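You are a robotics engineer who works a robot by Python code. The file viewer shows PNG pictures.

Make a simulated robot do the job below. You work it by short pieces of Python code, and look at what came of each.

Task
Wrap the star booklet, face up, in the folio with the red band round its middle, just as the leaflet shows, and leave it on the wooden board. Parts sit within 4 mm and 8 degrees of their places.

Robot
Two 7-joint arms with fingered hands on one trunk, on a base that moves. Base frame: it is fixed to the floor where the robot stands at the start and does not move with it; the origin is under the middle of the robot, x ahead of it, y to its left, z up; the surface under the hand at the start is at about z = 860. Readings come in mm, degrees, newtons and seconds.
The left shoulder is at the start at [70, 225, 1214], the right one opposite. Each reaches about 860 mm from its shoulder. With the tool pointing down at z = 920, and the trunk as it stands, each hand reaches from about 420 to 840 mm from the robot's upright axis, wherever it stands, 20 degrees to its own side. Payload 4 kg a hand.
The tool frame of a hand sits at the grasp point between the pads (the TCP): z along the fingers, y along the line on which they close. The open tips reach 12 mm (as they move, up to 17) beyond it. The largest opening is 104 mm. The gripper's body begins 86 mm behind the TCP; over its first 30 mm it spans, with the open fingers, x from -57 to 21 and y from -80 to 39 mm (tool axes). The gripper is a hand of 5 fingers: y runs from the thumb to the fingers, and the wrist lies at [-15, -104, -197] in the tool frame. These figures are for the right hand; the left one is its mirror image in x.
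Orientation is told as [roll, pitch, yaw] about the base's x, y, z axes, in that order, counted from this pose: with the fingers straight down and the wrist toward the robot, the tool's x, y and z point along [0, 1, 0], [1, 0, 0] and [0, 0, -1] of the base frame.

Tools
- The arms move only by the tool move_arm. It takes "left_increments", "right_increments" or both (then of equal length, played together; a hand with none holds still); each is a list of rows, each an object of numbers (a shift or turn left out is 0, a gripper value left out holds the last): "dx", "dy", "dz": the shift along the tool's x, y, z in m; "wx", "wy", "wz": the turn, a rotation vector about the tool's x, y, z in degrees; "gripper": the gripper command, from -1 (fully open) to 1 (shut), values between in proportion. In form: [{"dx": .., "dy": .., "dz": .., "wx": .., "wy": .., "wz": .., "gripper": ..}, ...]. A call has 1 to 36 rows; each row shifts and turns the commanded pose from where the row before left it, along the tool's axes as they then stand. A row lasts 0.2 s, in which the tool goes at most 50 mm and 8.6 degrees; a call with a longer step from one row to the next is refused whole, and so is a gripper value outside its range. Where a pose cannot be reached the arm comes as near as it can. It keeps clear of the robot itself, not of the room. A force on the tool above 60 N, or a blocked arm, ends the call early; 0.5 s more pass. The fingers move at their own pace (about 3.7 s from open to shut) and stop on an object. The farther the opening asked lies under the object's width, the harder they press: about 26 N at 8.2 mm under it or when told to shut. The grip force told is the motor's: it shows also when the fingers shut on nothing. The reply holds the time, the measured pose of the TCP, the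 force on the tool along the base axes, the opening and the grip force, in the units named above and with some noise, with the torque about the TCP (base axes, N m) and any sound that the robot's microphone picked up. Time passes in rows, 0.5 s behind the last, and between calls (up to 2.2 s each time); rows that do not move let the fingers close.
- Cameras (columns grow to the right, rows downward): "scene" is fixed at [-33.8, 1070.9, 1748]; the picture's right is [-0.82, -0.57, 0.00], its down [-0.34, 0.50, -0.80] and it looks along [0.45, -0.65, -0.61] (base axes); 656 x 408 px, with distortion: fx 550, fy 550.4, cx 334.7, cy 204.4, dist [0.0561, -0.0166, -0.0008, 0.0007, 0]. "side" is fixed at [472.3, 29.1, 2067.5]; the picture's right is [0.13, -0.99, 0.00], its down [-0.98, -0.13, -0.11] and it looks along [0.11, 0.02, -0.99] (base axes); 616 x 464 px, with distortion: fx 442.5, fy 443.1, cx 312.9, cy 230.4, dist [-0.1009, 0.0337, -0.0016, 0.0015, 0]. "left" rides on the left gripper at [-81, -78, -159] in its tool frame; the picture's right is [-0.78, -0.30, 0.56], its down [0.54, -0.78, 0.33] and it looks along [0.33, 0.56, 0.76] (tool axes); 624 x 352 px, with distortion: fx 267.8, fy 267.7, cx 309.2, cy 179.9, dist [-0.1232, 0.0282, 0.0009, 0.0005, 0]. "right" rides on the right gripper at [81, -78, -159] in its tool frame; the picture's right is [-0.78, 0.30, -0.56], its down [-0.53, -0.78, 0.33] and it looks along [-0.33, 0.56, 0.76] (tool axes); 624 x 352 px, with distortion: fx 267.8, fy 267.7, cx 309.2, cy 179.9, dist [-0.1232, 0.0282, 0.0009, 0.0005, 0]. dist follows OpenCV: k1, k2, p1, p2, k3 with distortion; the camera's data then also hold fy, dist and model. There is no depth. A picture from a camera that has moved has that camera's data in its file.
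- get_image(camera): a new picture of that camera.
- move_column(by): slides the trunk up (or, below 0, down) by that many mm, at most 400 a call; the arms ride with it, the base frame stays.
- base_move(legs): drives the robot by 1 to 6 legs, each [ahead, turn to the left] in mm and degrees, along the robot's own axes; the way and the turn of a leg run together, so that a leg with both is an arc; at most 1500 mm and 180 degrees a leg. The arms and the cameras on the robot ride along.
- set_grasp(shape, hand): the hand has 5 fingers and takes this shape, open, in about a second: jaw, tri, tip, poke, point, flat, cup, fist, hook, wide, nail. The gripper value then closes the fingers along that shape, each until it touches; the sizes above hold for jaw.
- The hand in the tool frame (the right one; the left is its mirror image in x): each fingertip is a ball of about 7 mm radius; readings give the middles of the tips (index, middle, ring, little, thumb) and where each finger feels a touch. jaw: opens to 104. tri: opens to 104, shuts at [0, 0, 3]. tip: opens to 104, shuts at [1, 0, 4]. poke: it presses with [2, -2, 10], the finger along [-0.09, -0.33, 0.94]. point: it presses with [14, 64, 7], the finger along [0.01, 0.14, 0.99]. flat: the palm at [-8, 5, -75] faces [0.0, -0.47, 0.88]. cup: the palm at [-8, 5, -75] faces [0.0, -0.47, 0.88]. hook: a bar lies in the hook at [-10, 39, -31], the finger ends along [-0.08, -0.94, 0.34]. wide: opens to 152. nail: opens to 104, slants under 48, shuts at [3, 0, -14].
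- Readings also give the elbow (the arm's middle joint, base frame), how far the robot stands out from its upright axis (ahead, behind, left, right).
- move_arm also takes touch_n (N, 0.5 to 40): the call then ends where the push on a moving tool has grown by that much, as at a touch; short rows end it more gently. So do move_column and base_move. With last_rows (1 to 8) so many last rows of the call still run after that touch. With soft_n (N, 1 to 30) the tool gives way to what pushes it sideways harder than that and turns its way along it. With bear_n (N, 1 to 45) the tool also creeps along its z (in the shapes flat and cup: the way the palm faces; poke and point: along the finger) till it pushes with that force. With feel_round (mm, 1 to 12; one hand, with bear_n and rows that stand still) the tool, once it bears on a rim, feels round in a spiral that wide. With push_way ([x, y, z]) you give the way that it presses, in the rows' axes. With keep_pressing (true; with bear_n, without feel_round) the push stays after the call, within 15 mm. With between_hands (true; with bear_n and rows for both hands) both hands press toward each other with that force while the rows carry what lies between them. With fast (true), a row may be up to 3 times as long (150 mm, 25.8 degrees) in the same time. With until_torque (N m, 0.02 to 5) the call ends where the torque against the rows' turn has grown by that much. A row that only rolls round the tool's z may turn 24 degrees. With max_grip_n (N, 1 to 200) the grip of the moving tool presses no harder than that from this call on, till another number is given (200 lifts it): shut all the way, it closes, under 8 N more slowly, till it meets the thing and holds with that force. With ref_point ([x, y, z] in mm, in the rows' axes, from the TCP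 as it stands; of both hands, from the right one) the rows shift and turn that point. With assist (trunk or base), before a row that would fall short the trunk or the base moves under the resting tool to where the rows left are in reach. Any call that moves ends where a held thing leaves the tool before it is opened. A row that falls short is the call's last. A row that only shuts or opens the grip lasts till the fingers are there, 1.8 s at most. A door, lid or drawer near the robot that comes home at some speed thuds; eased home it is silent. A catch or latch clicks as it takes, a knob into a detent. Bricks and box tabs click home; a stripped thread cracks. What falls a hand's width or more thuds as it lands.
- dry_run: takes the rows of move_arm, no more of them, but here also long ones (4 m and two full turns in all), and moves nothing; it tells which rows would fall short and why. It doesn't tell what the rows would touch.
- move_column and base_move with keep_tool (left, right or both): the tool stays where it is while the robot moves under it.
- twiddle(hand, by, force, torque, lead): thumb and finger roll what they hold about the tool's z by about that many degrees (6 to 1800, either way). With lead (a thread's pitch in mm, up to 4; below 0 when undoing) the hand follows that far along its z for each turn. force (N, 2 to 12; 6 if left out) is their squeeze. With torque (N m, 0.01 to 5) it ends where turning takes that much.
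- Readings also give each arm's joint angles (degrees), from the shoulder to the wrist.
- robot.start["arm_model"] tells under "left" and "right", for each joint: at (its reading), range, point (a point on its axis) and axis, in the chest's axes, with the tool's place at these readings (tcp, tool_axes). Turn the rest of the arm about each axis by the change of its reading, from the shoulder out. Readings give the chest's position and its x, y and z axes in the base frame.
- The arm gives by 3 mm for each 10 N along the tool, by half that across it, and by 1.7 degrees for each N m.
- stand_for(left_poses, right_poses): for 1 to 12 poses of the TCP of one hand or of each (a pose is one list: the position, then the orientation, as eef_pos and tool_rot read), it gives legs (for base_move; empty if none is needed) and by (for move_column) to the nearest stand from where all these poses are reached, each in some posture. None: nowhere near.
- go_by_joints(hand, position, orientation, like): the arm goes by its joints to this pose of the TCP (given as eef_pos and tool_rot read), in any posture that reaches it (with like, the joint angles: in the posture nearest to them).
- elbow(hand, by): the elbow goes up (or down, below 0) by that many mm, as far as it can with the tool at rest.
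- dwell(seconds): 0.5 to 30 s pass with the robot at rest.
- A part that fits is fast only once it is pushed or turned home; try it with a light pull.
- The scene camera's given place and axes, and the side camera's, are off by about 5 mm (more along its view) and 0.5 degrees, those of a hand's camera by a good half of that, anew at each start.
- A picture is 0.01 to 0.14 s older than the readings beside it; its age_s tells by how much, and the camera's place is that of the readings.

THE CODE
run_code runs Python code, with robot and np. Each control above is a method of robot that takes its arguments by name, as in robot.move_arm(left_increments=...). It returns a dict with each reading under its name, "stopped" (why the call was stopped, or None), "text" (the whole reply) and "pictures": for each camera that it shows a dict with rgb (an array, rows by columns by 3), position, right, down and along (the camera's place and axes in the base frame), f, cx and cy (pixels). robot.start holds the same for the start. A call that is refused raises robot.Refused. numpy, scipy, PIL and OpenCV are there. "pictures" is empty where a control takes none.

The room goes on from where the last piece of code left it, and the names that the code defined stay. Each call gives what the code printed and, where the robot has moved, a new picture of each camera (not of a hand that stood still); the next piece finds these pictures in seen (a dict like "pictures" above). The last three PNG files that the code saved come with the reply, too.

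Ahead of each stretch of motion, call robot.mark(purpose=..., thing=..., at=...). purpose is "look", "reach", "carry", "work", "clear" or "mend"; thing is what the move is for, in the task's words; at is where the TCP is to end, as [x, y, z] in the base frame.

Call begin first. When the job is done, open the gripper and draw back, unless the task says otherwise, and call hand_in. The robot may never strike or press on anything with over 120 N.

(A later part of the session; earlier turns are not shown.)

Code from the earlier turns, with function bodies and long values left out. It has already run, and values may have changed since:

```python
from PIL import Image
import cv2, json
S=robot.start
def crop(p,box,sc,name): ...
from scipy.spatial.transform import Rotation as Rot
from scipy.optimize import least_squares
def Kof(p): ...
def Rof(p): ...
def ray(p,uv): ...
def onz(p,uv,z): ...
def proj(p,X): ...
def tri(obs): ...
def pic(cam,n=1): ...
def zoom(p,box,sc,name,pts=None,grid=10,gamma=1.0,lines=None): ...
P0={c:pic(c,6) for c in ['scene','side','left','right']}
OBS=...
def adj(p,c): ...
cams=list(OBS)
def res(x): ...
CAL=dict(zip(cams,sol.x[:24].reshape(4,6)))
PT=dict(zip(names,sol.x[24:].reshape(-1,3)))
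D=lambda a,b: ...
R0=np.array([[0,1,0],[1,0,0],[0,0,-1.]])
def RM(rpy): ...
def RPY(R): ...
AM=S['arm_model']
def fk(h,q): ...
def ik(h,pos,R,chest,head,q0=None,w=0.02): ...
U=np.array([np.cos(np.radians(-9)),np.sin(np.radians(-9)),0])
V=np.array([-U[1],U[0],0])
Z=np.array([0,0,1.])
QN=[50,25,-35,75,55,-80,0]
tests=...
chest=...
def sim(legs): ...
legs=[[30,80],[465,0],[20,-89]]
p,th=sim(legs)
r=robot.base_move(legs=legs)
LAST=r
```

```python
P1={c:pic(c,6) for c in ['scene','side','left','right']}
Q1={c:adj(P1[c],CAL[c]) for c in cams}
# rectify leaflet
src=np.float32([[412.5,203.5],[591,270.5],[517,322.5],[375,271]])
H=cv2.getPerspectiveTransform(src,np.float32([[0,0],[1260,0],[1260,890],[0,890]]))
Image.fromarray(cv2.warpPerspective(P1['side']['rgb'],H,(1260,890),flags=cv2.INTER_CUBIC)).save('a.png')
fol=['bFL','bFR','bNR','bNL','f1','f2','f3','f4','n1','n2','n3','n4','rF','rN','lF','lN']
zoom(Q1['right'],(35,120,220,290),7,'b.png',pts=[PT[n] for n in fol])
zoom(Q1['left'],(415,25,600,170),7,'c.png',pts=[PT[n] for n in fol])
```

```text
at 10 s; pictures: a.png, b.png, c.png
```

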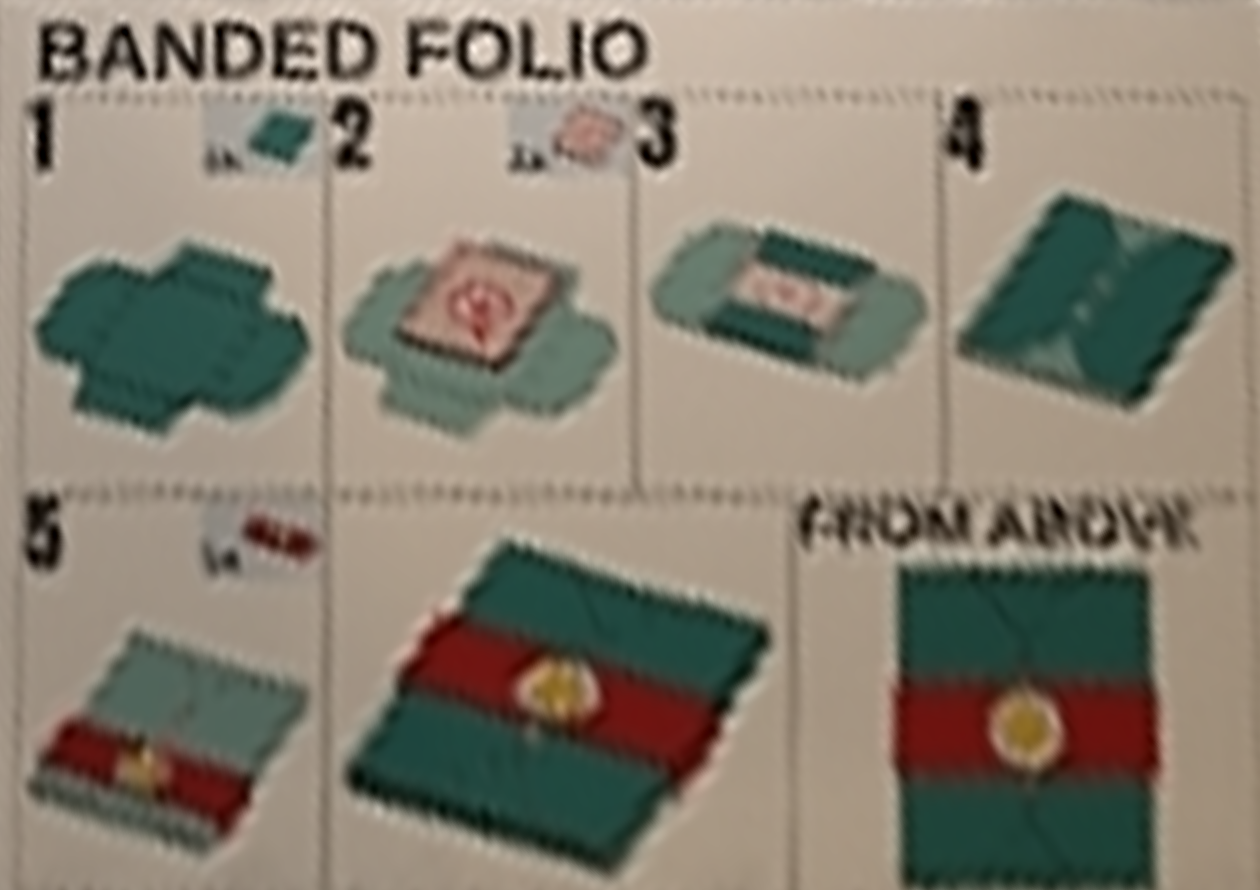

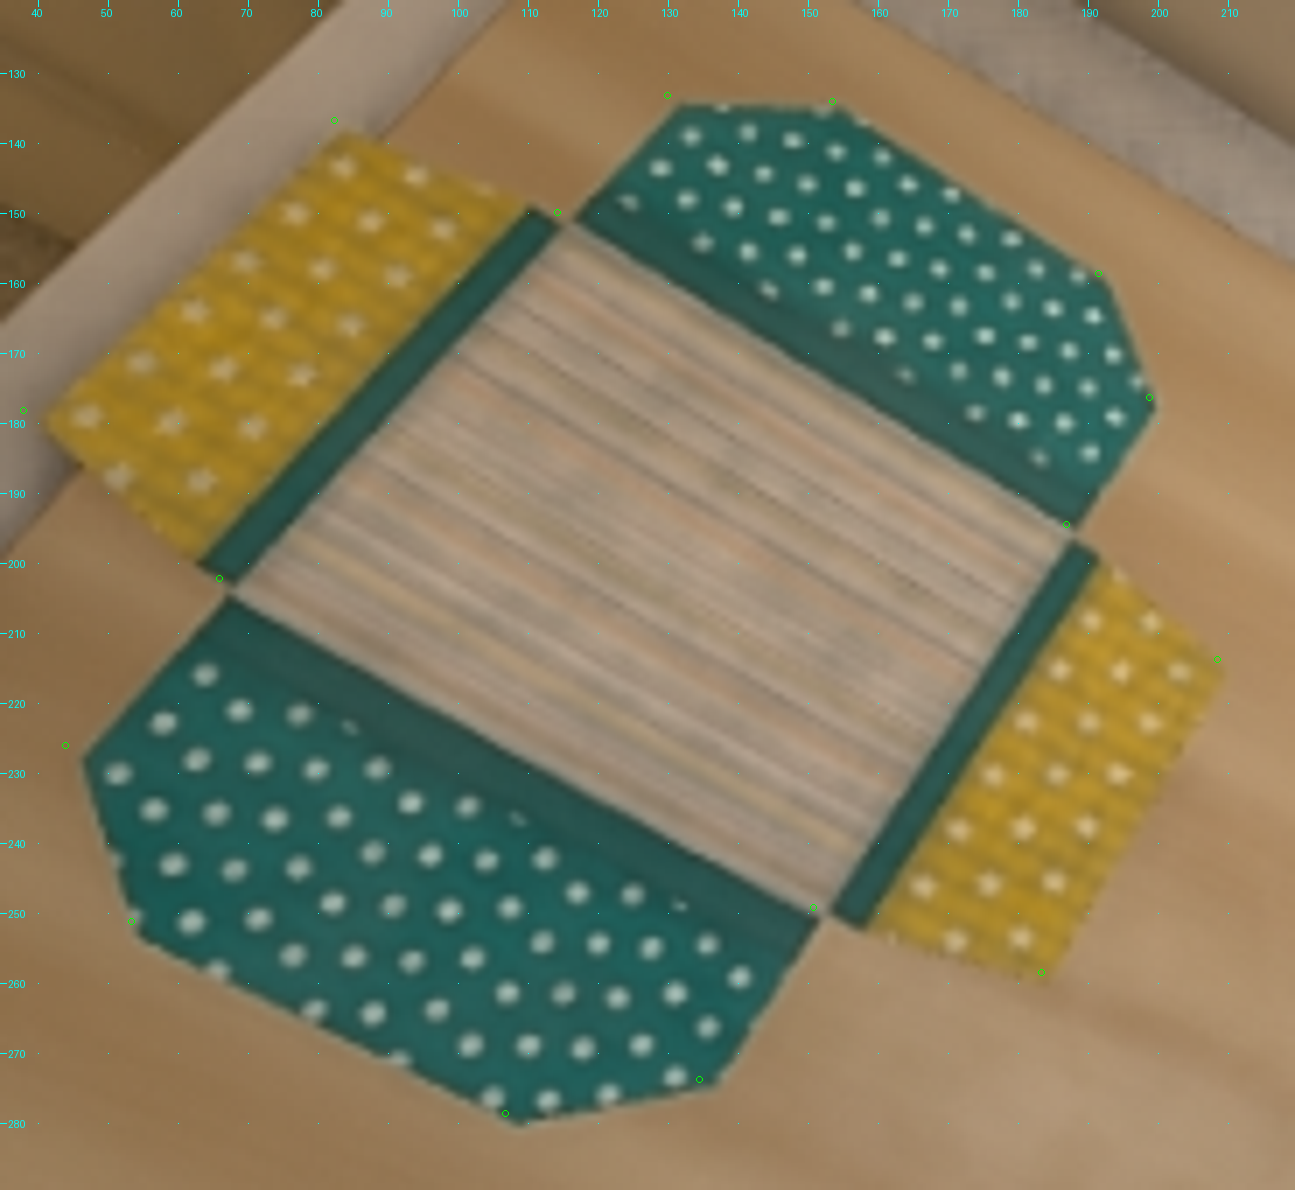

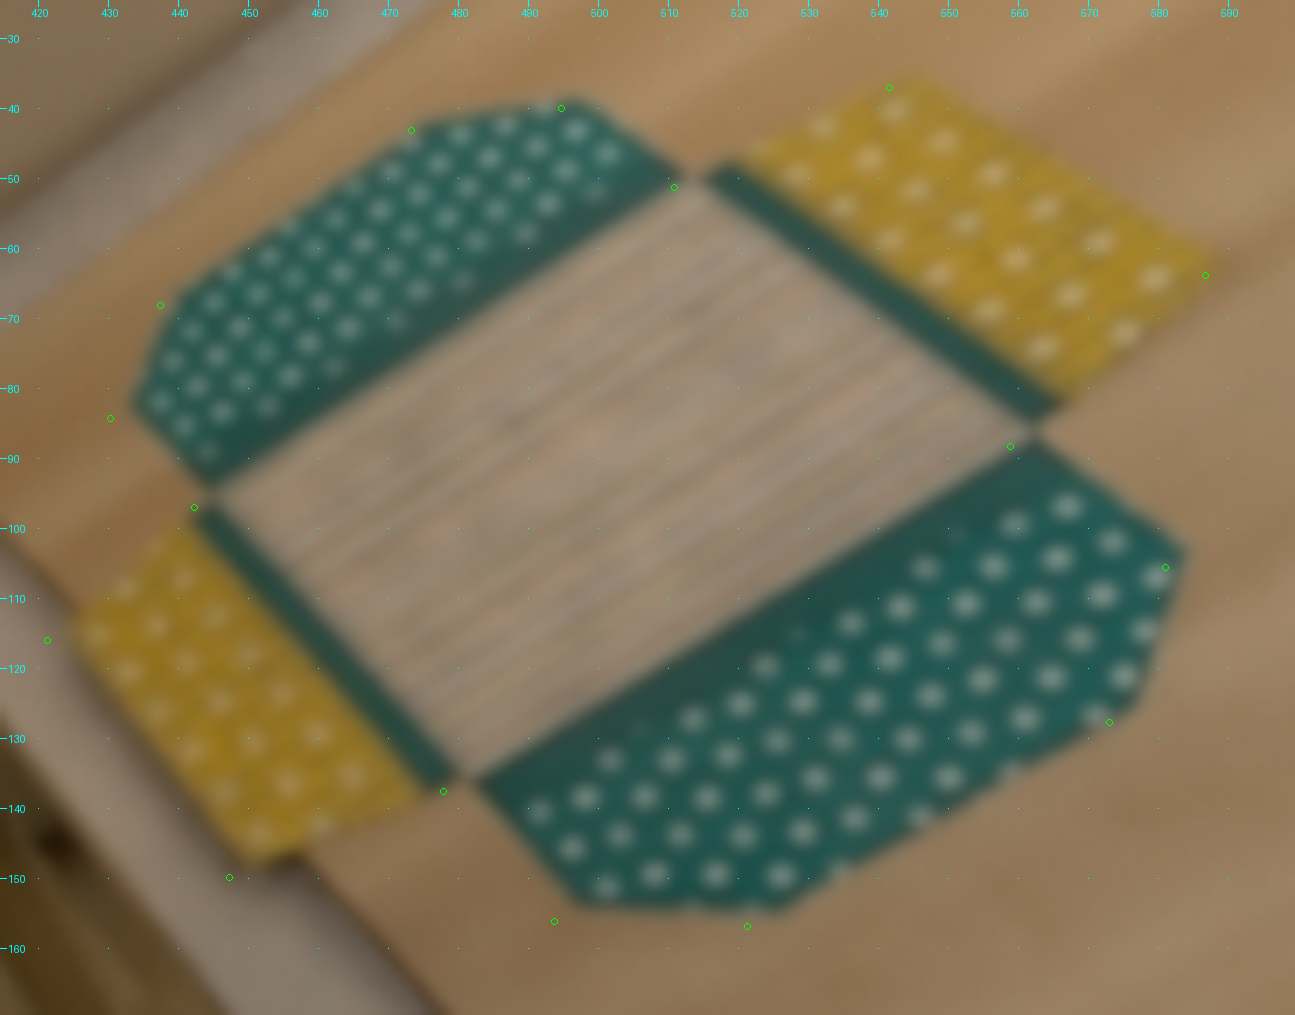

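```python
VIEWS=[(c,P0[c],0 if c in('left','right') else 2,OBS[c]) for c in cams]
VIEWS+=[('right',P1['right'],1,dict(bFL=(115.9,151.2),bFR=(188.1,195.9),bNR=(152.4,250.5),bNL=(67.5,203.9),f1=(131.6,134.1),f2=(154.5,134.8),f3=(192.8,159.4),f4=(200.1,177.5),n1=(46.1,227.8),n2=(53.9,253.1),n3=(108.4,280.6),n4=(136.5,274.9),rF=(210.1,215.4),rN=(184.2,260.5),lF=(84.1,137.8),lN=(40.6,179.5))),
('left',P1['left'],1,dict(bFL=(444.8,95.5),bFR=(513.8,49.6),bNR=(562.2,85.9),bNL=(480.8,135.9),f1=(432.9,82.2),f2=(439.5,66.9),f3=(475.5,41.9),f4=(497.4,38.1),n1=(496.9,154.1),n2=(526.4,154.8),n3=(576.9,125.5),n4=(584.5,102.8),rF=(545.2,34.5),rN=(589.5,61.6),lF=(423.5,113.1),lN=(450.9,148.5)))]
def shiftcam(p,o):
    q=dict(p);Rz=Rot.from_euler('z',o[2],degrees=True).as_matrix();c=np.array([700,400,0.])
    q['position']=Rz@(np.array(p['position'])-c)+c+[o[0],o[1],0]
    for k in('right','down','along'): q[k]=Rz@np.array(p[k])
    return q
def bundle():
    global CAL,PT,OFF
    names=sorted({n for v in VIEWS for n in v[3] if sum(n in w[3] for w in VIEWS)>=2})
    X0=np.array([tri([(v[1],v[3][n]) for v in VIEWS if n in v[3]])[0] for n in names]);nv=len(VIEWS)
    def res(x):
        C=dict(zip(cams,x[:24].reshape(4,6)));o=x[24:27];N=x[27:27+6*nv].reshape(nv,6);X=x[27+6*nv:].reshape(-1,3);r=[]
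        for k,(c,p,st,ob) in enumerate(VIEWS):
            q=adj(p,C[c]+N[k])
            if st!=1:q=shiftcam(q,o)
            idx=[j for j,n in enumerate(names) if n in ob]
            r+=list(((proj(q,X[idx])-np.array([ob[names[j]] for j in idx]))/0.35).ravel())
            r+=list(N[k]/[.4,.4,.4,.08,.08,.08])
        for c in cams:
            s=1 if c in('side','scene') else .55
            r+=list(C[c]/(s*np.array([3.5,3.5,6,.35,.35,.35])))
        r+=list(o/[6,6,.5])
        zf=np.array([X[names.index(n),2] for n in fol]);r+=list((zf-zf.mean())/0.5)
        return np.array(r)
    sol=least_squares(res,np.r_[np.zeros(27+6*nv),X0.ravel()],loss='soft_l1')
    CAL=dict(zip(cams,sol.x[:24].reshape(4,6)));OFF=sol.x[24:27];PT=dict(zip(names,sol.x[27+6*nv:].reshape(-1,3)))
    print({k:np.round(v,2).tolist() for k,v in CAL.items()},np.round(OFF,2).tolist(),np.sqrt(np.mean(sol.fun**2)))
bundle()
for n in PT: print(n,PT[n])
print('base',D('bFL','bFR'),D('bNL','bNR'),D('bFL','bNL'),D('bFR','bNR'))
def cor(c,p):
    q=adj(p,CAL[c]); return shiftcam(q,OFF) if c in('side','scene') else q
for i in range(4):
    p=robot.get_image(camera='right')['pictures']['right'];print(p['position'],np.round(p['along'],4).tolist())
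```

```text
{'side': [0.22, -1.32, 1.7, 0.03, 0.1, 0.09], 'scene': [0.85, -1.11, 0.35, 0.12, 0.51, 0.11], 'left': [0.63, 0.91, 1.22, -0.06, 0.03, -0.11], 'right': [0.32, -0.6, -1.93, 0.04, 0.01, -0.11]} [-1.49, -4.24, 0.06] 0.6509360046042542
bFL [817.3 516.7 862.3]
bFR [792.5 377.3 862.4]
bNL [709.7 536.4 862.2]
bNR [684.6 396.5 862.4]
f1 [858.4 509.5 862.4]
f2 [876.3 475.6 862.3]
f3 [862.3 396.  862.6]
f4 [834.6 370.2 862.2]
kFL [637.1 113.9 882. ]
kFR [625.4  19.6 882.8]
kNL [512.5 129.2 883.1]
kNR [500.8  35.1 883.7]
lF [817.1 568.7 862.3]
lN [729.  584.5 862.1]
n1 [668.7 543.6 862.4]
n2 [639.5 517.6 862.4]
n3 [625.  438.  862.2]
n4 [643.  404.3 862.6]
oFL [642.  118.  885.4]
oFR [630.5  13.8 880.4]
oNL [508.9 135.6 879.3]
rF [773.3 328.6 862.4]
rN [686.  343.8 862.4]
star [568.4  74.4 883.7]
tFL [703.3 191.  902.3]
tFR [706.7 176.3 901.2]
tNL [588.  169.5 905.1]
tNR [591.6 155.2 902.7]
uFL [705.2 189.9 860.6]
uNL [588.7 170.3 863.1]
uNR [592.  155.6 860.8]
base 141.6 142.1 109.4 109.6
[ 621.6  407.3 1347.4] [0.4959, -0.4182, -0.761]
[ 621.6  407.3 1347.4] [0.4959, -0.4182, -0.761]
[ 621.6  407.3 1347.4] [0.4959, -0.4182, -0.761]
[ 621.6  407.3 1347.4] [0.4959, -0.4182, -0.761]
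at 10 s; pictures: none, as the robot has not moved
```

```python
CH=np.array(LAST['chest position']);HD=-9.2
Rc=Rot.from_euler('z',HD,degrees=True).as_matrix()
def fkw(h,q):
    p,R,pts=fk(h,q);return Rc@p+CH,Rc@R,pts@Rc.T+CH
qa=np.array(LAST['right_joint angles']);print(fkw('right',qa)[0])
for q0 in ([50,25,-35,75,55,-80,0],[40,65,-25,115,65,-85,20],[50,75,-45,115,65,-75,20]):
    qb,e,pts=ik('right',[568,75,1000],RM([0,0,-7]),CH,HD,q0);print(qb,e)
    for s in np.linspace(0,1,11):
        p,R,pts=fkw('right',qa+(qb-qa)*s);print(round(s,1),p,'u',round(p@U),'elb',pts[3],'wr',pts[5],'cam',p+R@[81,-78,-159])
```

```text
[ 686.   315.2 1189.5]
[ 21.8  47.6  -3.7 123.1  45.4 -95.1  24.6] 0.010868011422024142
0.0 [ 686.   315.2 1189.5] u 628 elb [ 446.7   69.7 1255. ] wr [ 580.6  317.2 1386.8] cam [ 622.1  407.8 1348.5]
0.1 [ 659.6  409.4 1193. ] u 587 elb [ 442.1   57.6 1217.4] wr [ 581.1  292.  1366.5] cam [ 615.3  392.  1381.9]
0.2 [ 626.7  464.3 1255.2] u 546 elb [ 432.3   46.4 1181.1] wr [ 579.4  265.1 1345.4] cam [ 624.1  341.  1405.9]
0.3 [ 615.1  456.3 1345. ] u 536 elb [ 417.7   36.  1146.8] wr [ 575.2  237.3 1323.5] cam [ 644.8  271.  1397.2]
0.4 [ 635.6  387.9 1417.6] u 567 elb [ 398.7   26.5 1115.4] wr [ 567.9  209.1 1301.3] cam [ 662.7  207.1 1350.4]
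0.5 [ 678.6  284.  1436.9] u 626 elb [ 375.9   17.9 1087.4] wr [ 557.3  181.5 1279.4] cam [ 663.2  167.9 1281.3]
0.6 [ 721.5  178.9 1391.7] u 685 elb [ 349.8   10.  1063.4] wr [ 543.5  155.  1258.3] cam [ 641.3  156.8 1215.6]
0.7 [ 740.8  100.7 1295.9] u 716 elb [ 321.3    2.8 1043.7] wr [ 526.5  130.4 1239. ] cam [ 603.6  163.1 1172.6]
0.8 [ 721.6   61.9 1179.3] u 703 elb [ 290.9   -3.7 1028.8] wr [ 506.9  108.2 1222. ] cam [ 562.4  171.7 1156.4]
0.9 [ 661.3   58.5 1073.2] u 644 elb [ 259.6   -9.6 1018.6] wr [ 485.4   88.9 1208. ] cam [ 527.4  172.6 1156.7]
1.0 [ 568.   75. 1000.] u 549 elb [ 228.1  -15.1 1013.4] wr [ 462.6   72.7 1197.3] cam [ 500.5  164.9 1159. ]
[ 29.9  66.5 -22.6 123.1  54.7 -79.2  37.7] 0.004654981788452867
0.0 [ 686.   315.2 1189.5] u 628 elb [ 446.7   69.7 1255. ] wr [ 580.6  317.2 1386.8] cam [ 622.1  407.8 1348.5]
0.1 [ 660.   390.3 1182. ] u 591 elb [ 436.    48.9 1221.1] wr [ 583.5  282.8 1362.6] cam [ 623.2  381.3 1373. ]
0.2 [ 631.3  437.2 1226.5] u 555 elb [ 420.1   29.5 1189.5] wr [ 582.5  249.2 1337.5] cam [ 637.3  326.5 1386.6]
0.3 [ 623.4  435.4 1298.6] u 548 elb [ 399.6   11.8 1161.2] wr [ 577.4  216.9 1312.4] cam [ 658.   257.4 1369.5]
0.4 [ 644.5  384.1 1360.8] u 576 elb [ 375.3   -4.3 1137. ] wr [ 568.2  186.7 1288.1] cam [ 670.2  195.7 1318.5]
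0.5 [ 685.   299.8 1381.5] u 630 elb [ 347.9  -18.7 1117.6] wr [ 555.4  159.1 1265.5] cam [ 661.   158.2 1250. ]
0.6 [ 724.3  208.2 1347.8] u 683 elb [ 318.6  -31.6 1103.5] wr [ 539.5  134.5 1245.4] cam [ 629.2  147.9 1188.9]
0.7 [ 740.6  132.6 1268.4] u 711 elb [ 288.3  -43.  1095. ] wr [ 521.4  113.3 1228.3] cam [ 585.   155.4 1153.6]
0.8 [ 720.2   86.2 1166.5] u 698 elb [ 258.2  -52.9 1092.1] wr [ 501.9   95.8 1214.6] cam [ 543.9  166.2 1146.1]
0.9 [ 660.2   69.9 1069.5] u 641 elb [ 229.3  -61.5 1094.8] wr [ 482.    82.2 1204.3] cam [ 515.8  170.  1153.7]
1.0 [ 568.   75. 1000.] u 549 elb [ 202.7  -68.7 1102.7] wr [ 462.6   72.7 1197.3] cam [ 500.5  164.9 1159. ]
[ 45.8  74.7 -43.6 123.1  58.  -70.7  43.6] 0.004528699048411152
0.0 [ 686.   315.2 1189.5] u 628 elb [ 446.7   69.7 1255. ] wr [ 580.6  317.2 1386.8] cam [ 622.1  407.8 1348.5]
0.1 [ 660.2  380.5 1177.7] u 593 elb [ 433.1   45.3 1228.6] wr [ 583.5  281.6 1363.1] cam [ 625.6  379.5 1369.3]
0.2 [ 631.9  425.1 1211.8] u 558 elb [ 415.3   22.8 1204.3] wr [ 582.2  247.7 1338.7] cam [ 640.7  327.  1379.8]
0.3 [ 622.9  430.9 1273.3] u 548 elb [ 393.7    2.1 1182.9] wr [ 576.8  215.9 1314.4] cam [ 660.8  261.6 1361.9]
0.4 [ 641.9  393.7 1330.7] u 572 elb [ 368.9  -16.5 1165.1] wr [ 567.6  186.5 1291. ] cam [ 671.1  202.  1312.1]
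0.5 [ 681.1  323.8 1354.2] u 622 elb [ 341.6  -33.  1151.3] wr [ 555.   159.7 1269.2] cam [ 659.   163.9 1245.2]
0.6 [ 720.5  240.6 1328.9] u 674 elb [ 312.7  -47.3 1142.1] wr [ 539.6  135.9 1249.4] cam [ 623.5  151.9 1185.3]
0.7 [ 738.4  164.6 1259.1] u 704 elb [ 282.9  -59.5 1137.7] wr [ 521.9  115.2 1232.1] cam [ 576.5  158.3 1151.1]
0.8 [ 719.6  109.8 1164.2] u 694 elb [ 253.2  -69.5 1138.3] wr [ 502.7   97.7 1217.7] cam [ 535.1  169.2 1145.2]
0.9 [ 660.4   81.2 1070.1] u 640 elb [ 224.4  -77.4 1143.8] wr [ 482.7   83.6 1206.1] cam [ 510.4  172.7 1154.2]
1.0 [ 568.   75. 1000.] u 549 elb [ 197.3  -83.1 1154.1] wr [ 462.6   72.7 1197.3] cam [ 500.5  164.9 1159. ]
at 10 s; pictures: none, as the robot has not moved
```

```python
robot.mark(purpose='reach',thing='star booklet',at=[568,75,980])
r=robot.set_grasp(shape='wide',hand='right');print(r['right_fingertips'],r['right_grip_width'])
try:
    r=robot.go_by_joints(hand='right',position=[568,75,980],orientation=[0,0,-7],like=[40,68,-36,121,56,-72,40])
    print(r['text']);LAST=r
except robot.Refused as e: print('refused',e)
```

```text
[[6.7, 81.8, -13.7], [-11.2, 81.0, -12.1], [-27.7, 82.7, -14.5], [-45.2, 73.7, -33.8], [1.9, -82.8, -14.7]] 150.8
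time_s: 15.8
left_eef_pos: [614.8, 755.8, 1161.9]
left_tool_rot: [0.0, 0.0, -9.0]
left_ft_force: [-0.7, 0.5, 0.3]
left_ft_torque: [0.0, -0.02, -0.02]
left_grip_width: 103.5
left_grip_force: 0.0
left_shape: jaw
left_fingertips: [[-5.9, 58.2, 2.3], [11.5, 59.2, 4.1], [28.5, 59.4, -0.1], [42.7, 56.9, -19.4], [-0.4, -59.6, 2.4]]
left_joint angles: [46.7, 70.6, -6.9, 125.5, 76.1, -103.7, 36.7]
left_elbow: [379.1, 972.8, 1153.0]
right_eef_pos: [566.9, 75.6, 980.1]
right_tool_rot: [0.0, -0.2, -7.2]
right_ft_force: [-0.5, -0.4, -0.7]
right_ft_torque: [0.02, 0.01, -0.04]
right_grip_width: 151.6
right_grip_force: 0.0
right_shape: wide
right_fingertips: [[6.2, 83.5, -14.8], [-11.1, 83.2, -12.8], [-27.8, 84.5, -17.1], [-44.2, 76.0, -34.6], [0.1, -83.7, -14.5]]
right_joint angles: [35.6, 71.8, -35.3, 122.9, 54.0, -71.1, 42.8]
right_elbow: [194.7, -78.8, 1133.0]
trunk travel left (down, up): [-709.0, 231.0]
robot x, y, heading: [133.9, 472.5, -9.2]
stands out: [590.0, 270.0, 614.0, 612.0]
chest position: [132.7, 473.5, 1213.9]
chest axes: [[0.9872, -0.1594, 0.0], [0.1594, 0.9872, 0.0], [0.0, 0.0, 1.0]]
at 16 s; pictures: scene, right, side
```

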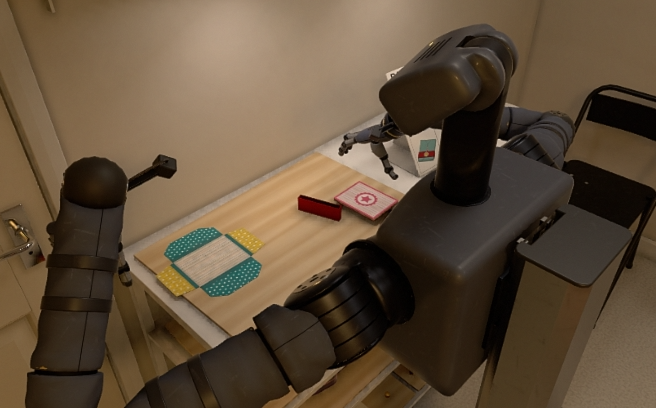

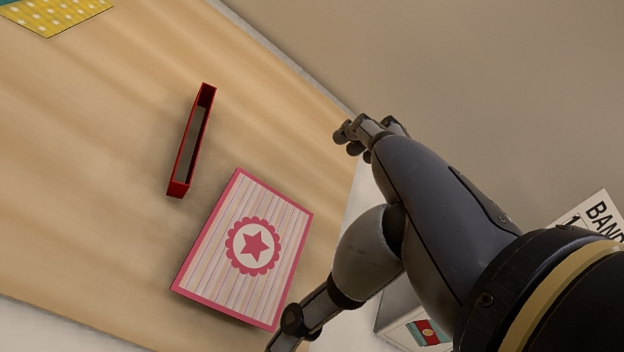

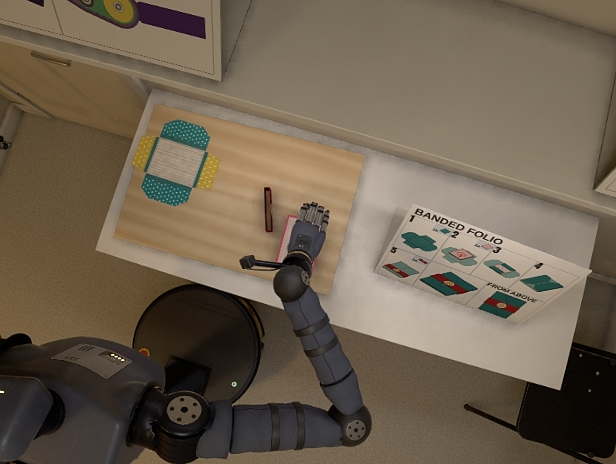

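```python
P2=pic('right',6);q=cor('right',P2)
zoom(q,(160,158,325,342),7,'a.png',pts=[PT[n] for n in ['kFL','kFR','kNL','kNR','star']])
zoom(q,(155,75,230,205),10,'b.png',gamma=.6,pts=[PT[n] for n in ['tFL','tFR','tNL','tNR','uNL','uNR']])
zoom(q,(0,0,125,50),10,'c.png',pts=[PT[n] for n in ['rF','rN']])
```

```text
at 16 s; pictures: a.png, b.png, c.png
```

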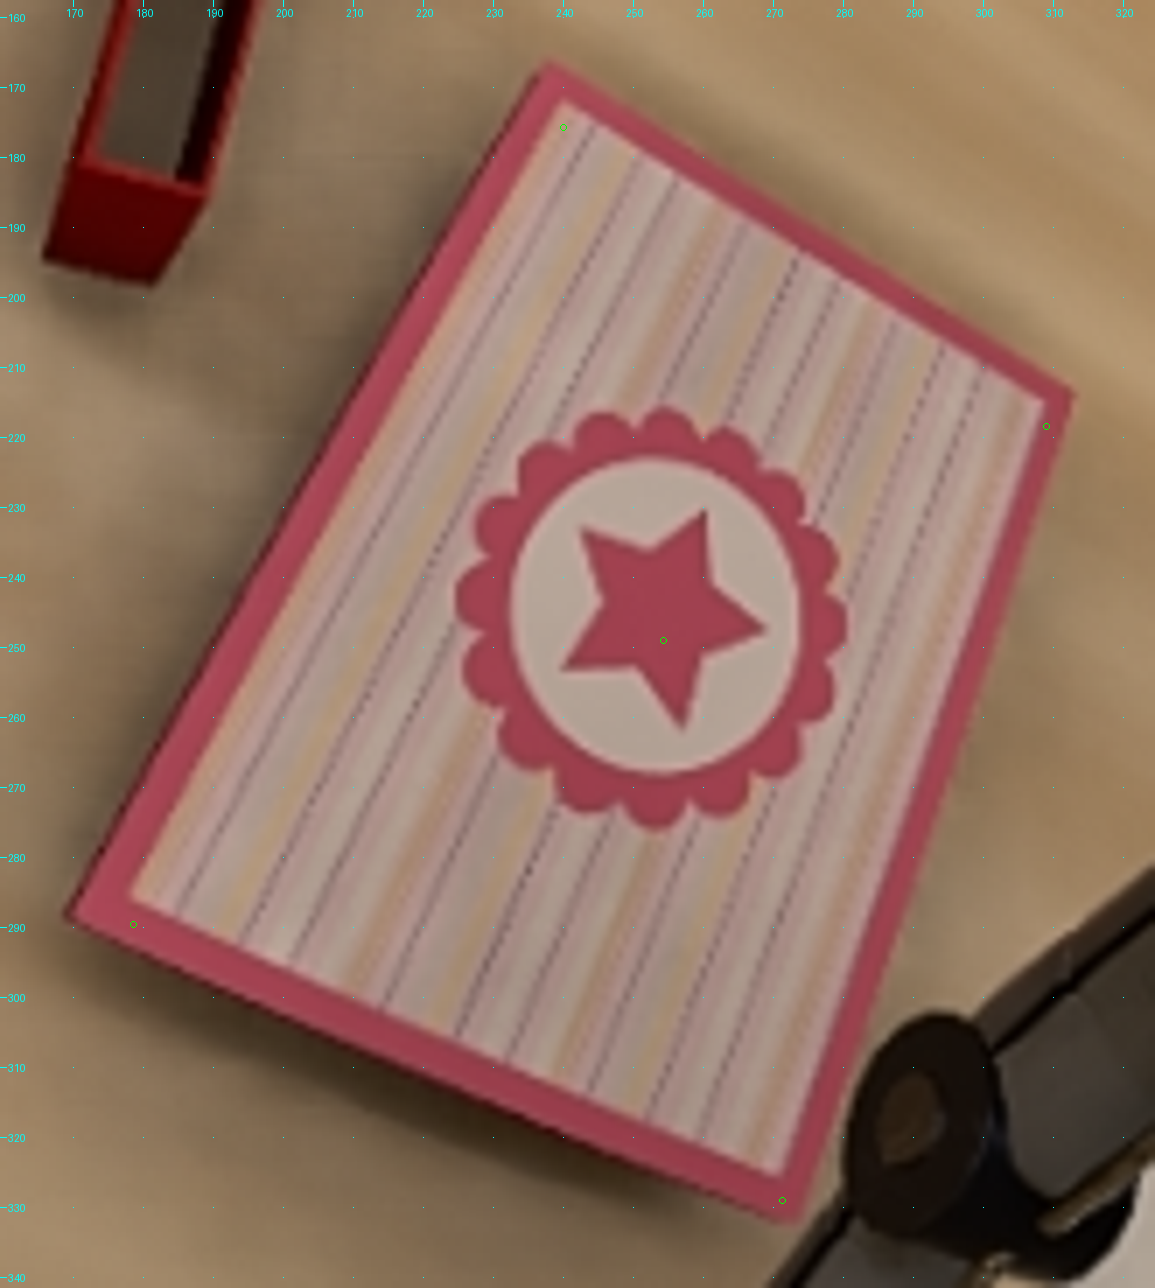

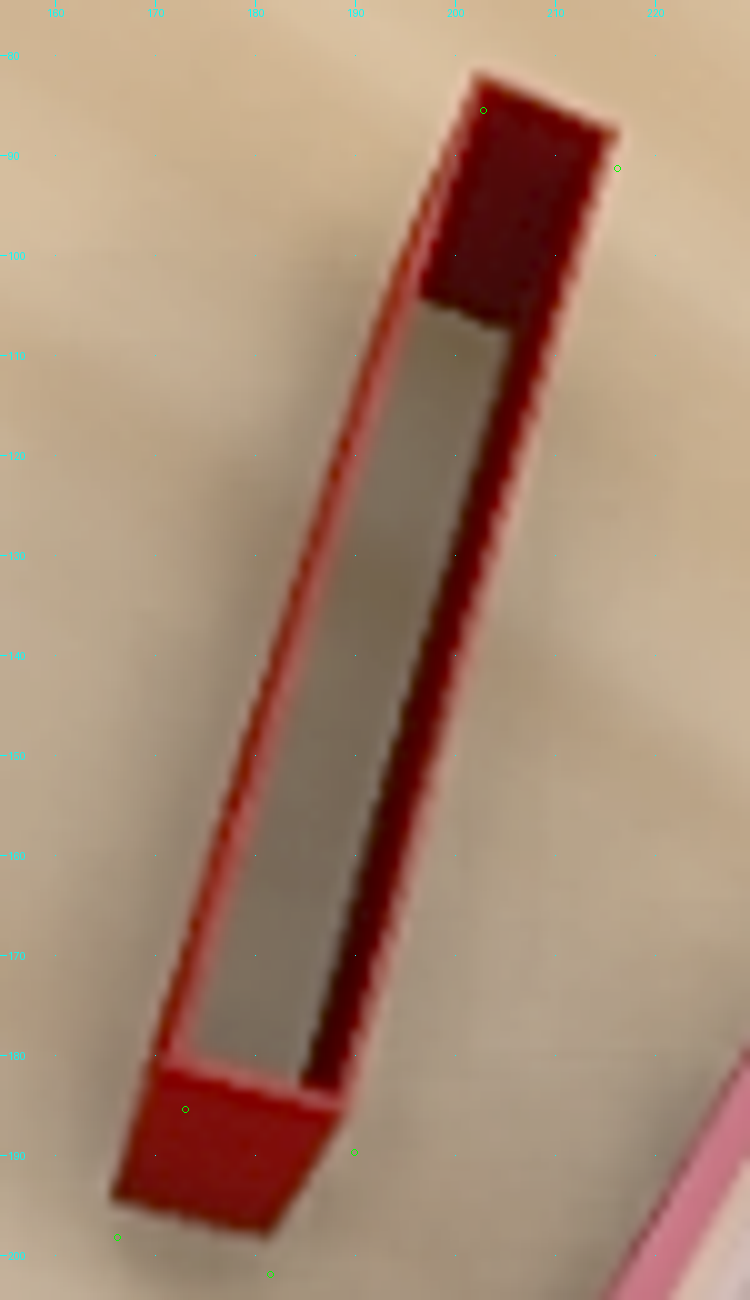

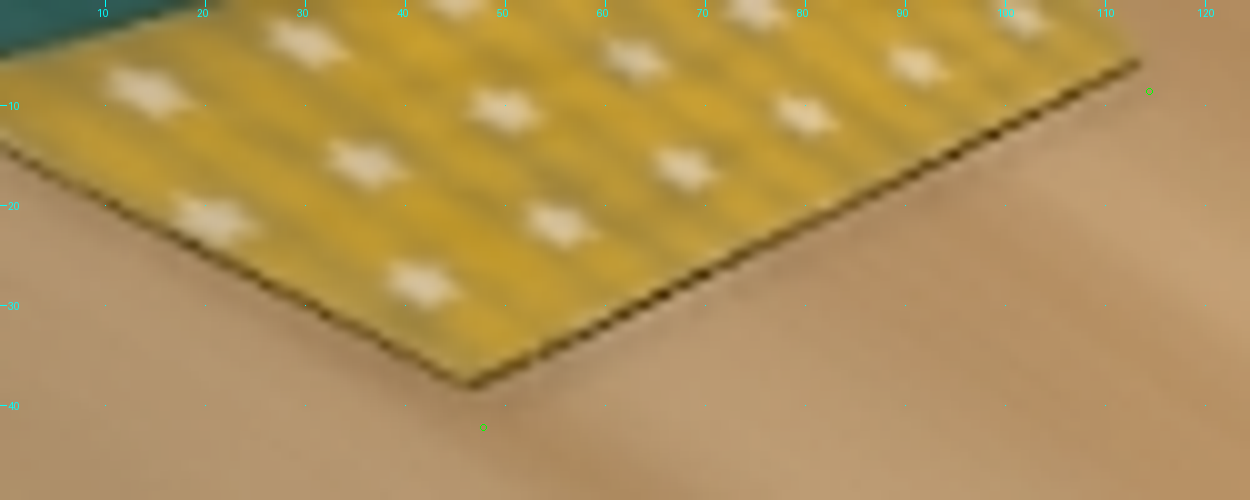

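```python
ob2=dict(kFL=(239.8,171.8),kFR=(308.9,214.9),kNR=(271.1,325.8),kNL=(177.9,285.6),star=(253.7,245.2),tFL=(201.9,81.5),tFR=(216.6,87.4),tNR=(189.5,185.3),tNL=(170.5,180.7),uNL=(165.4,194.5),uNR=(181.5,198.5),rF=(113.8,5.5),rN=(46.5,38))
VIEWS.append(('right',P2,1,ob2))
def bundle():
    global CAL,PT,OFF,NV
    names=sorted({n for v in VIEWS for n in v[3] if sum(n in w[3] for w in VIEWS)>=2})
    X0=np.array([tri([(v[1],v[3][n]) for v in VIEWS if n in v[3]])[0] for n in names]);nv=len(VIEWS)
    def res(x):
        C=dict(zip(cams,x[:24].reshape(4,6)));o=x[24:27];N=x[27:27+6*nv].reshape(nv,6);X=x[27+6*nv:].reshape(-1,3);r=[]
        for k,(c,p,st,ob) in enumerate(VIEWS):
            q=adj(p,C[c]+N[k])
            if st!=1:q=shiftcam(q,o)
            idx=[j for j,n in enumerate(names) if n in ob]
            r+=list(((proj(q,X[idx])-np.array([ob[names[j]] for j in idx]))/0.35).ravel())
            r+=list(N[k]/([1.5,1.5,1.5,.2,.2,.2] if st!=2 else [.1,.1,.1,.01,.01,.01]))
        for c in cams:
            s=1 if c in('side','scene') else .5
            r+=list(C[c]/(s*np.array([3.,3.,5,.3,.3,.3])))
        r+=list(o/[3,3,.3])
        zf=np.array([X[names.index(n),2] for n in fol]);r+=list((zf-zf.mean())/0.5)
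        zf=np.array([X[names.index(n),2] for n in ['kFL','kFR','kNL','kNR']]);r+=list((zf-zf.mean())/0.2)
        return np.array(r)
    sol=least_squares(res,np.r_[np.zeros(27+6*nv),X0.ravel()],loss='soft_l1',f_scale=2)
    CAL=dict(zip(cams,sol.x[:24].reshape(4,6)));OFF=sol.x[24:27];NV=sol.x[27:27+6*nv].reshape(nv,6);PT=dict(zip(names,sol.x[27+6*nv:].reshape(-1,3)))
    print({k:np.round(v,2).tolist() for k,v in CAL.items()},np.round(OFF,2).tolist(),np.sqrt(np.mean(sol.fun**2)));print(np.round(NV,2).tolist())
bundle()
qa_=adj(P2,CAL['right']+NV[-1]);qb_=adj(P2,CAL['right'])
for n in ob2: print(n,PT[n],Rof(qb_).T@Rof(qa_)@(PT[n]-qa_['position'])+qb_['position'])
print('book',D('kFL','kFR'),D('kFL','kNL'),'band',D('tFL','tNL'),D('tFR','tNR'),D('tFL','tFR'),D('tNL','tNR'),D('tNL','uNL'))
def tips(r,h): return np.array(r[h+'_eef_pos'])+np.array(r[h+'_fingertips'])@RM(r[h+'_tool_rot']).T
def circ(p,X,rad=7):
    d=X-p['position'];d/=np.linalg.norm(d);a=np.cross(d,[0.3,0.2,1]);a/=np.linalg.norm(a);b=np.cross(d,a)
    return [X+rad*(np.cos(t)*a+np.sin(t)*b) for t in np.linspace(0,2*np.pi,30)]
zoom(P2,(320,100,400,175),10,'a.png',gamma=.6,lines=[circ(P2,t) for t in tips(LAST,'right')])
zoom(P0['right'],(255,130,400,335),6,'b.png',gamma=.6,lines=[circ(P0['right'],t) for t in tips(S,'right')])
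zoom(P0['left'],(220,130,365,335),6,'c.png',gamma=.6,lines=[circ(P0['left'],t) for t in tips(S,'left')])
```

```text
{'side': [-0.3, -1.17, 3.38, 0.05, 0.09, 0.06], 'scene': [0.51, -1.21, 2.73, 0.06, 0.47, 0.1], 'left': [0.22, 0.33, 0.59, -0.04, 0.04, -0.06], 'right': [0.06, -0.07, -1.96, -0.01, 0.04, -0.09]} [-0.21, -1.53, 0.16] 0.6539972636728659
[[-0.0, -0.0, 0.0, 0.0, 0.0, 0.0], [0.0, -0.0, 0.0, 0.0, 0.0, 0.0], [0.86, -0.01, 0.08, -0.07, -0.02, -0.04], [0.01, -0.35, -1.04, 0.06, -0.04, -0.11], [0.08, -0.96, 0.09, -0.07, 0.06, 0.01], [-0.63, 0.34, 0.13, 0.0, 0.09, -0.06], [-0.03, 1.31, 0.24, -0.0, 0.05, -0.07]]
kFL [637.6 116.3 885.3] [638.5 116.6 886. ]
kFR [626.3  22.4 885.3] [627.3  22.8 886.1]
kNR [502.2  37.4 885.4] [503.2  37.7 886.2]
kNL [513.7 131.2 885.3] [514.7 131.5 886. ]
star [569.6  77.  885.8] [570.5  77.3 886.6]
tFL [703.8 193.3 904.4] [704.7 193.8 905. ]
tFR [707.3 178.2 903.7] [708.2 178.6 904.3]
tNR [592.4 157.2 905.2] [593.4 157.6 905.8]
tNL [588.6 172.2 907.2] [589.6 172.6 907.9]
uNL [589.5 172.4 865.4] [590.4 172.7 866. ]
uNR [592.8 157.3 863.6] [593.7 157.7 864.2]
rF [773.6 330.3 864.3] [774.5 330.8 864.7]
rN [686.4 345.5 864.5] [687.3 345.9 864.9]
book 94.5 124.7 band 117.1 116.8 15.6 15.6 41.8
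at 16 s; pictures: a.png, b.png, c.png
```

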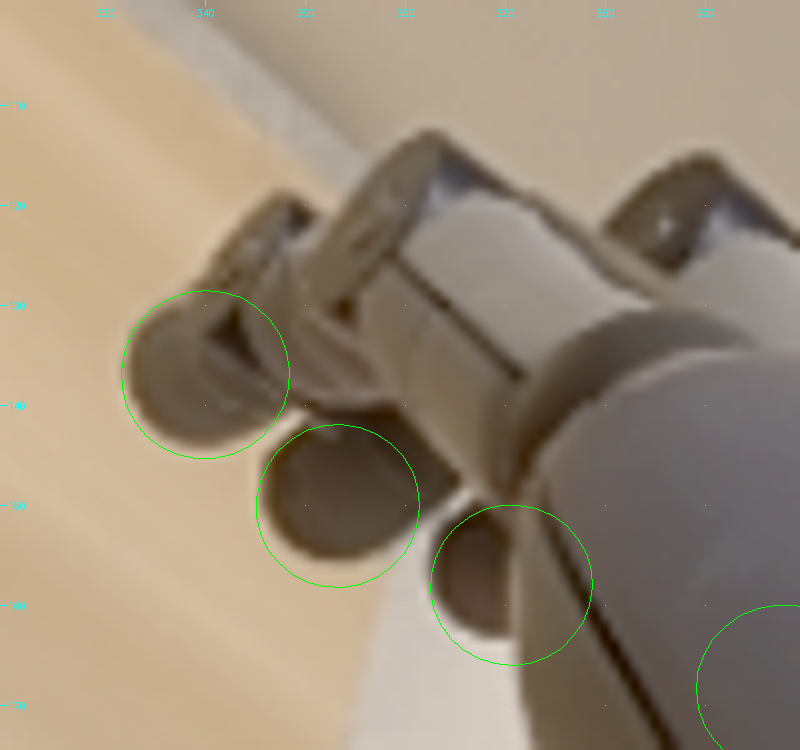

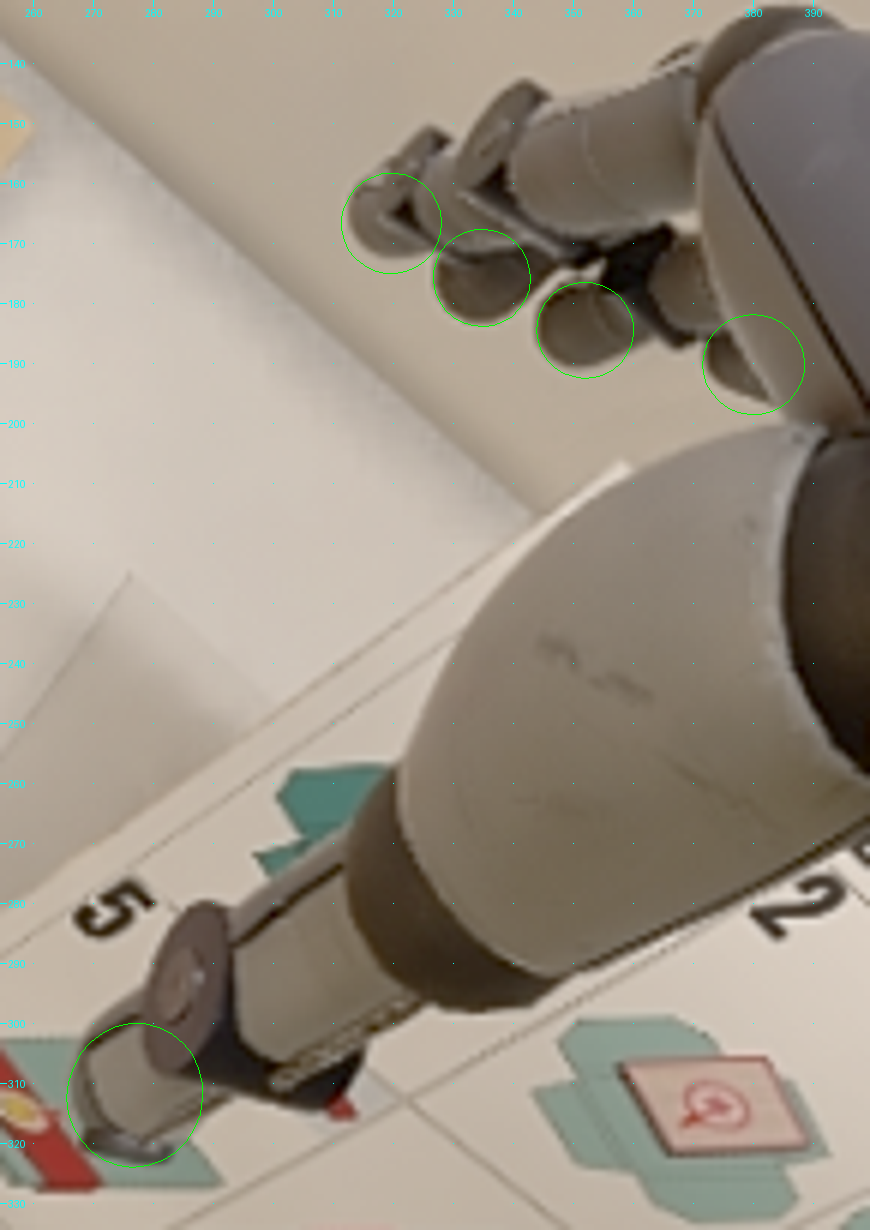

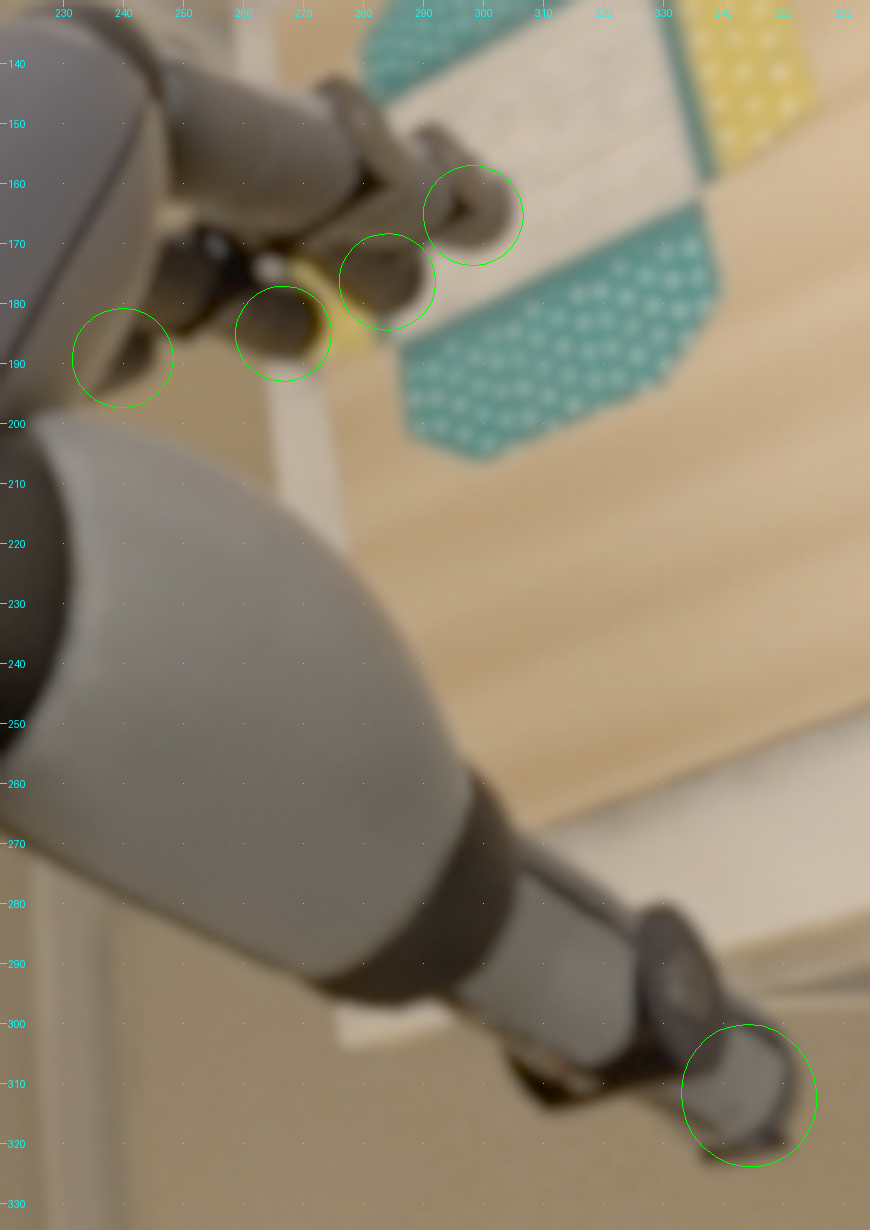

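```python
from scipy.spatial.transform import Slerp
def pose(h,r=None):
    r=r or LAST; return np.array(r[h+'_eef_pos'],float),RM(r[h+'_tool_rot'])
def mkrows(h,poses,start=None):
    p,R=start or pose(h);rows=[]
    for t in poses:
        p2,R2=np.array(t[0],float),t[1];d=R.T@(p2-p)/1000;w=Rot.from_matrix(R.T@R2).as_rotvec(degrees=True)
        row=dict(dx=d[0],dy=d[1],dz=d[2],wx=w[0],wy=w[1],wz=w[2]);row={k:float(v) for k,v in row.items()}
        if len(t)>2 and t[2] is not None: row['gripper']=float(t[2])
        rows.append(row);p,R=p2,R2
    return rows
def path(h,wps,n=None,step=30,rstep=6,start=None,smooth=0,ease=True):
    p,R=start or pose(h);Ps=[p]+[np.array(w[0],float) for w in wps];Rs=[R]+[w[1] for w in wps]
    G=[w[2] if len(w)>2 else None for w in wps]
    c=[max(np.linalg.norm(Ps[i+1]-Ps[i])/step,np.degrees(Rot.from_matrix(Rs[i].T@Rs[i+1]).magnitude())/rstep,1e-3) for i in range(len(wps))]
    T=np.r_[0,np.cumsum(c)];n=n or max(1,int(np.ceil(T[-1])));sl=Slerp(T,Rot.from_matrix(Rs));Ps=np.array(Ps);out=[]
    for k in range(1,n+1):
        s=k/n
        if ease: s=s-0.35*np.sin(2*np.pi*s)/(2*np.pi)
        t=min(s*T[-1],T[-1]);w=min(smooth,t,T[-1]-t);ts=np.clip(np.linspace(t-w,t+w,9),0,T[-1])
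        pp=np.array([np.interp(ts,T,Ps[:,j]).mean() for j in range(3)])
        out.append((pp,sl(ts).mean().as_matrix(),G[min(max(np.searchsorted(T,t)-1,0),len(G)-1)]))
    return out
def brief(r,hs=('left','right')):
    print('t',r.get('time_s'),'stopped',r['stopped'])
    skip=('_elbow','_shape','_ft_torque')
    for line in r['text'].split('\n'):
        k=line.split(':')[0]
        if k in('time_s','trunk travel left (down, up)','robot x, y, heading','stands out','chest position','chest axes') or k.endswith(skip): continue
        if (k.startswith('left_') and 'left' not in hs) or (k.startswith('right_') and 'right' not in hs): continue
        print('  ',line)
def go(left=None,right=None,show=True,**kw):
    global LAST
    a={}
    if left is not None: a['left_increments']=left if isinstance(left[0],dict) else mkrows('left',left)
    if right is not None: a['right_increments']=right if isinstance(right[0],dict) else mkrows('right',right)
    n=max(len(v) for v in a.values())
    for k in a: a[k]=a[k]+[{'dx':0.}]*(n-len(a[k]))
    r=robot.move_arm(**a,**kw);LAST=r
    if show: brief(r,[k.split('_')[0] for k in a] if show is True else show)
    return r
def dry(left=None,right=None):
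    a={}
    if left is not None: a['left_increments']=mkrows('left',left)
    if right is not None: a['right_increments']=mkrows('right',right)
    n=max(len(v) for v in a.values())
    for k in a: a[k]=a[k]+[{'dx':0.}]*(n-len(a[k]))
    print(robot.dry_run(**a)['text'])
def gv(w,mx=104): return float(np.clip(1-2*w/mx,-1,1))
robot.mark(purpose='reach',thing='star booklet',at=[571,78,874.5])
r=go(right=path('right',[([571,78,874.5],RM([0,0,-6.9]),gv(146,152))],step=15))
P3=pic('right',3);q=cor('right',P3)
zoom(q,(150,80,450,352),4,'a.png',pts=[PT[n]+[1,.3,.7] for n in ['kFL','kFR','kNL','kNR','star']],lines=[circ(q,t) for t in tips(LAST,'right')],gamma=.7)
zoom(pic('scene',4),(315,160,415,240),10,'b.png',gamma=.7)
```

```text
t 17.8 stopped None
   right_eef_pos: [571.9, 77.4, 875.3]
   right_tool_rot: [0.0, 0.0, -6.4]
   right_ft_force: [-0.3, 0.2, 0.0]
   right_grip_width: 146.7
   right_grip_force: 0.1
   right_fingertips: [[5.6, 80.2, -12.4], [-10.7, 80.4, -11.4], [-28.6, 81.7, -13.9], [-44.2, 76.0, -34.6], [0.4, -81.2, -13.3]]
   right_touch: [-, -, -, -, [-0.1, -74.4, -8.8]]
   right_joint angles: [25.3, 66.8, -40.7, 116.5, 40.4, -59.5, 44.5]
   right joints allow a turn about the tool's z of: [70.0, -200.0]
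at 18 s; pictures: scene, right, side, a.png, b.png
```

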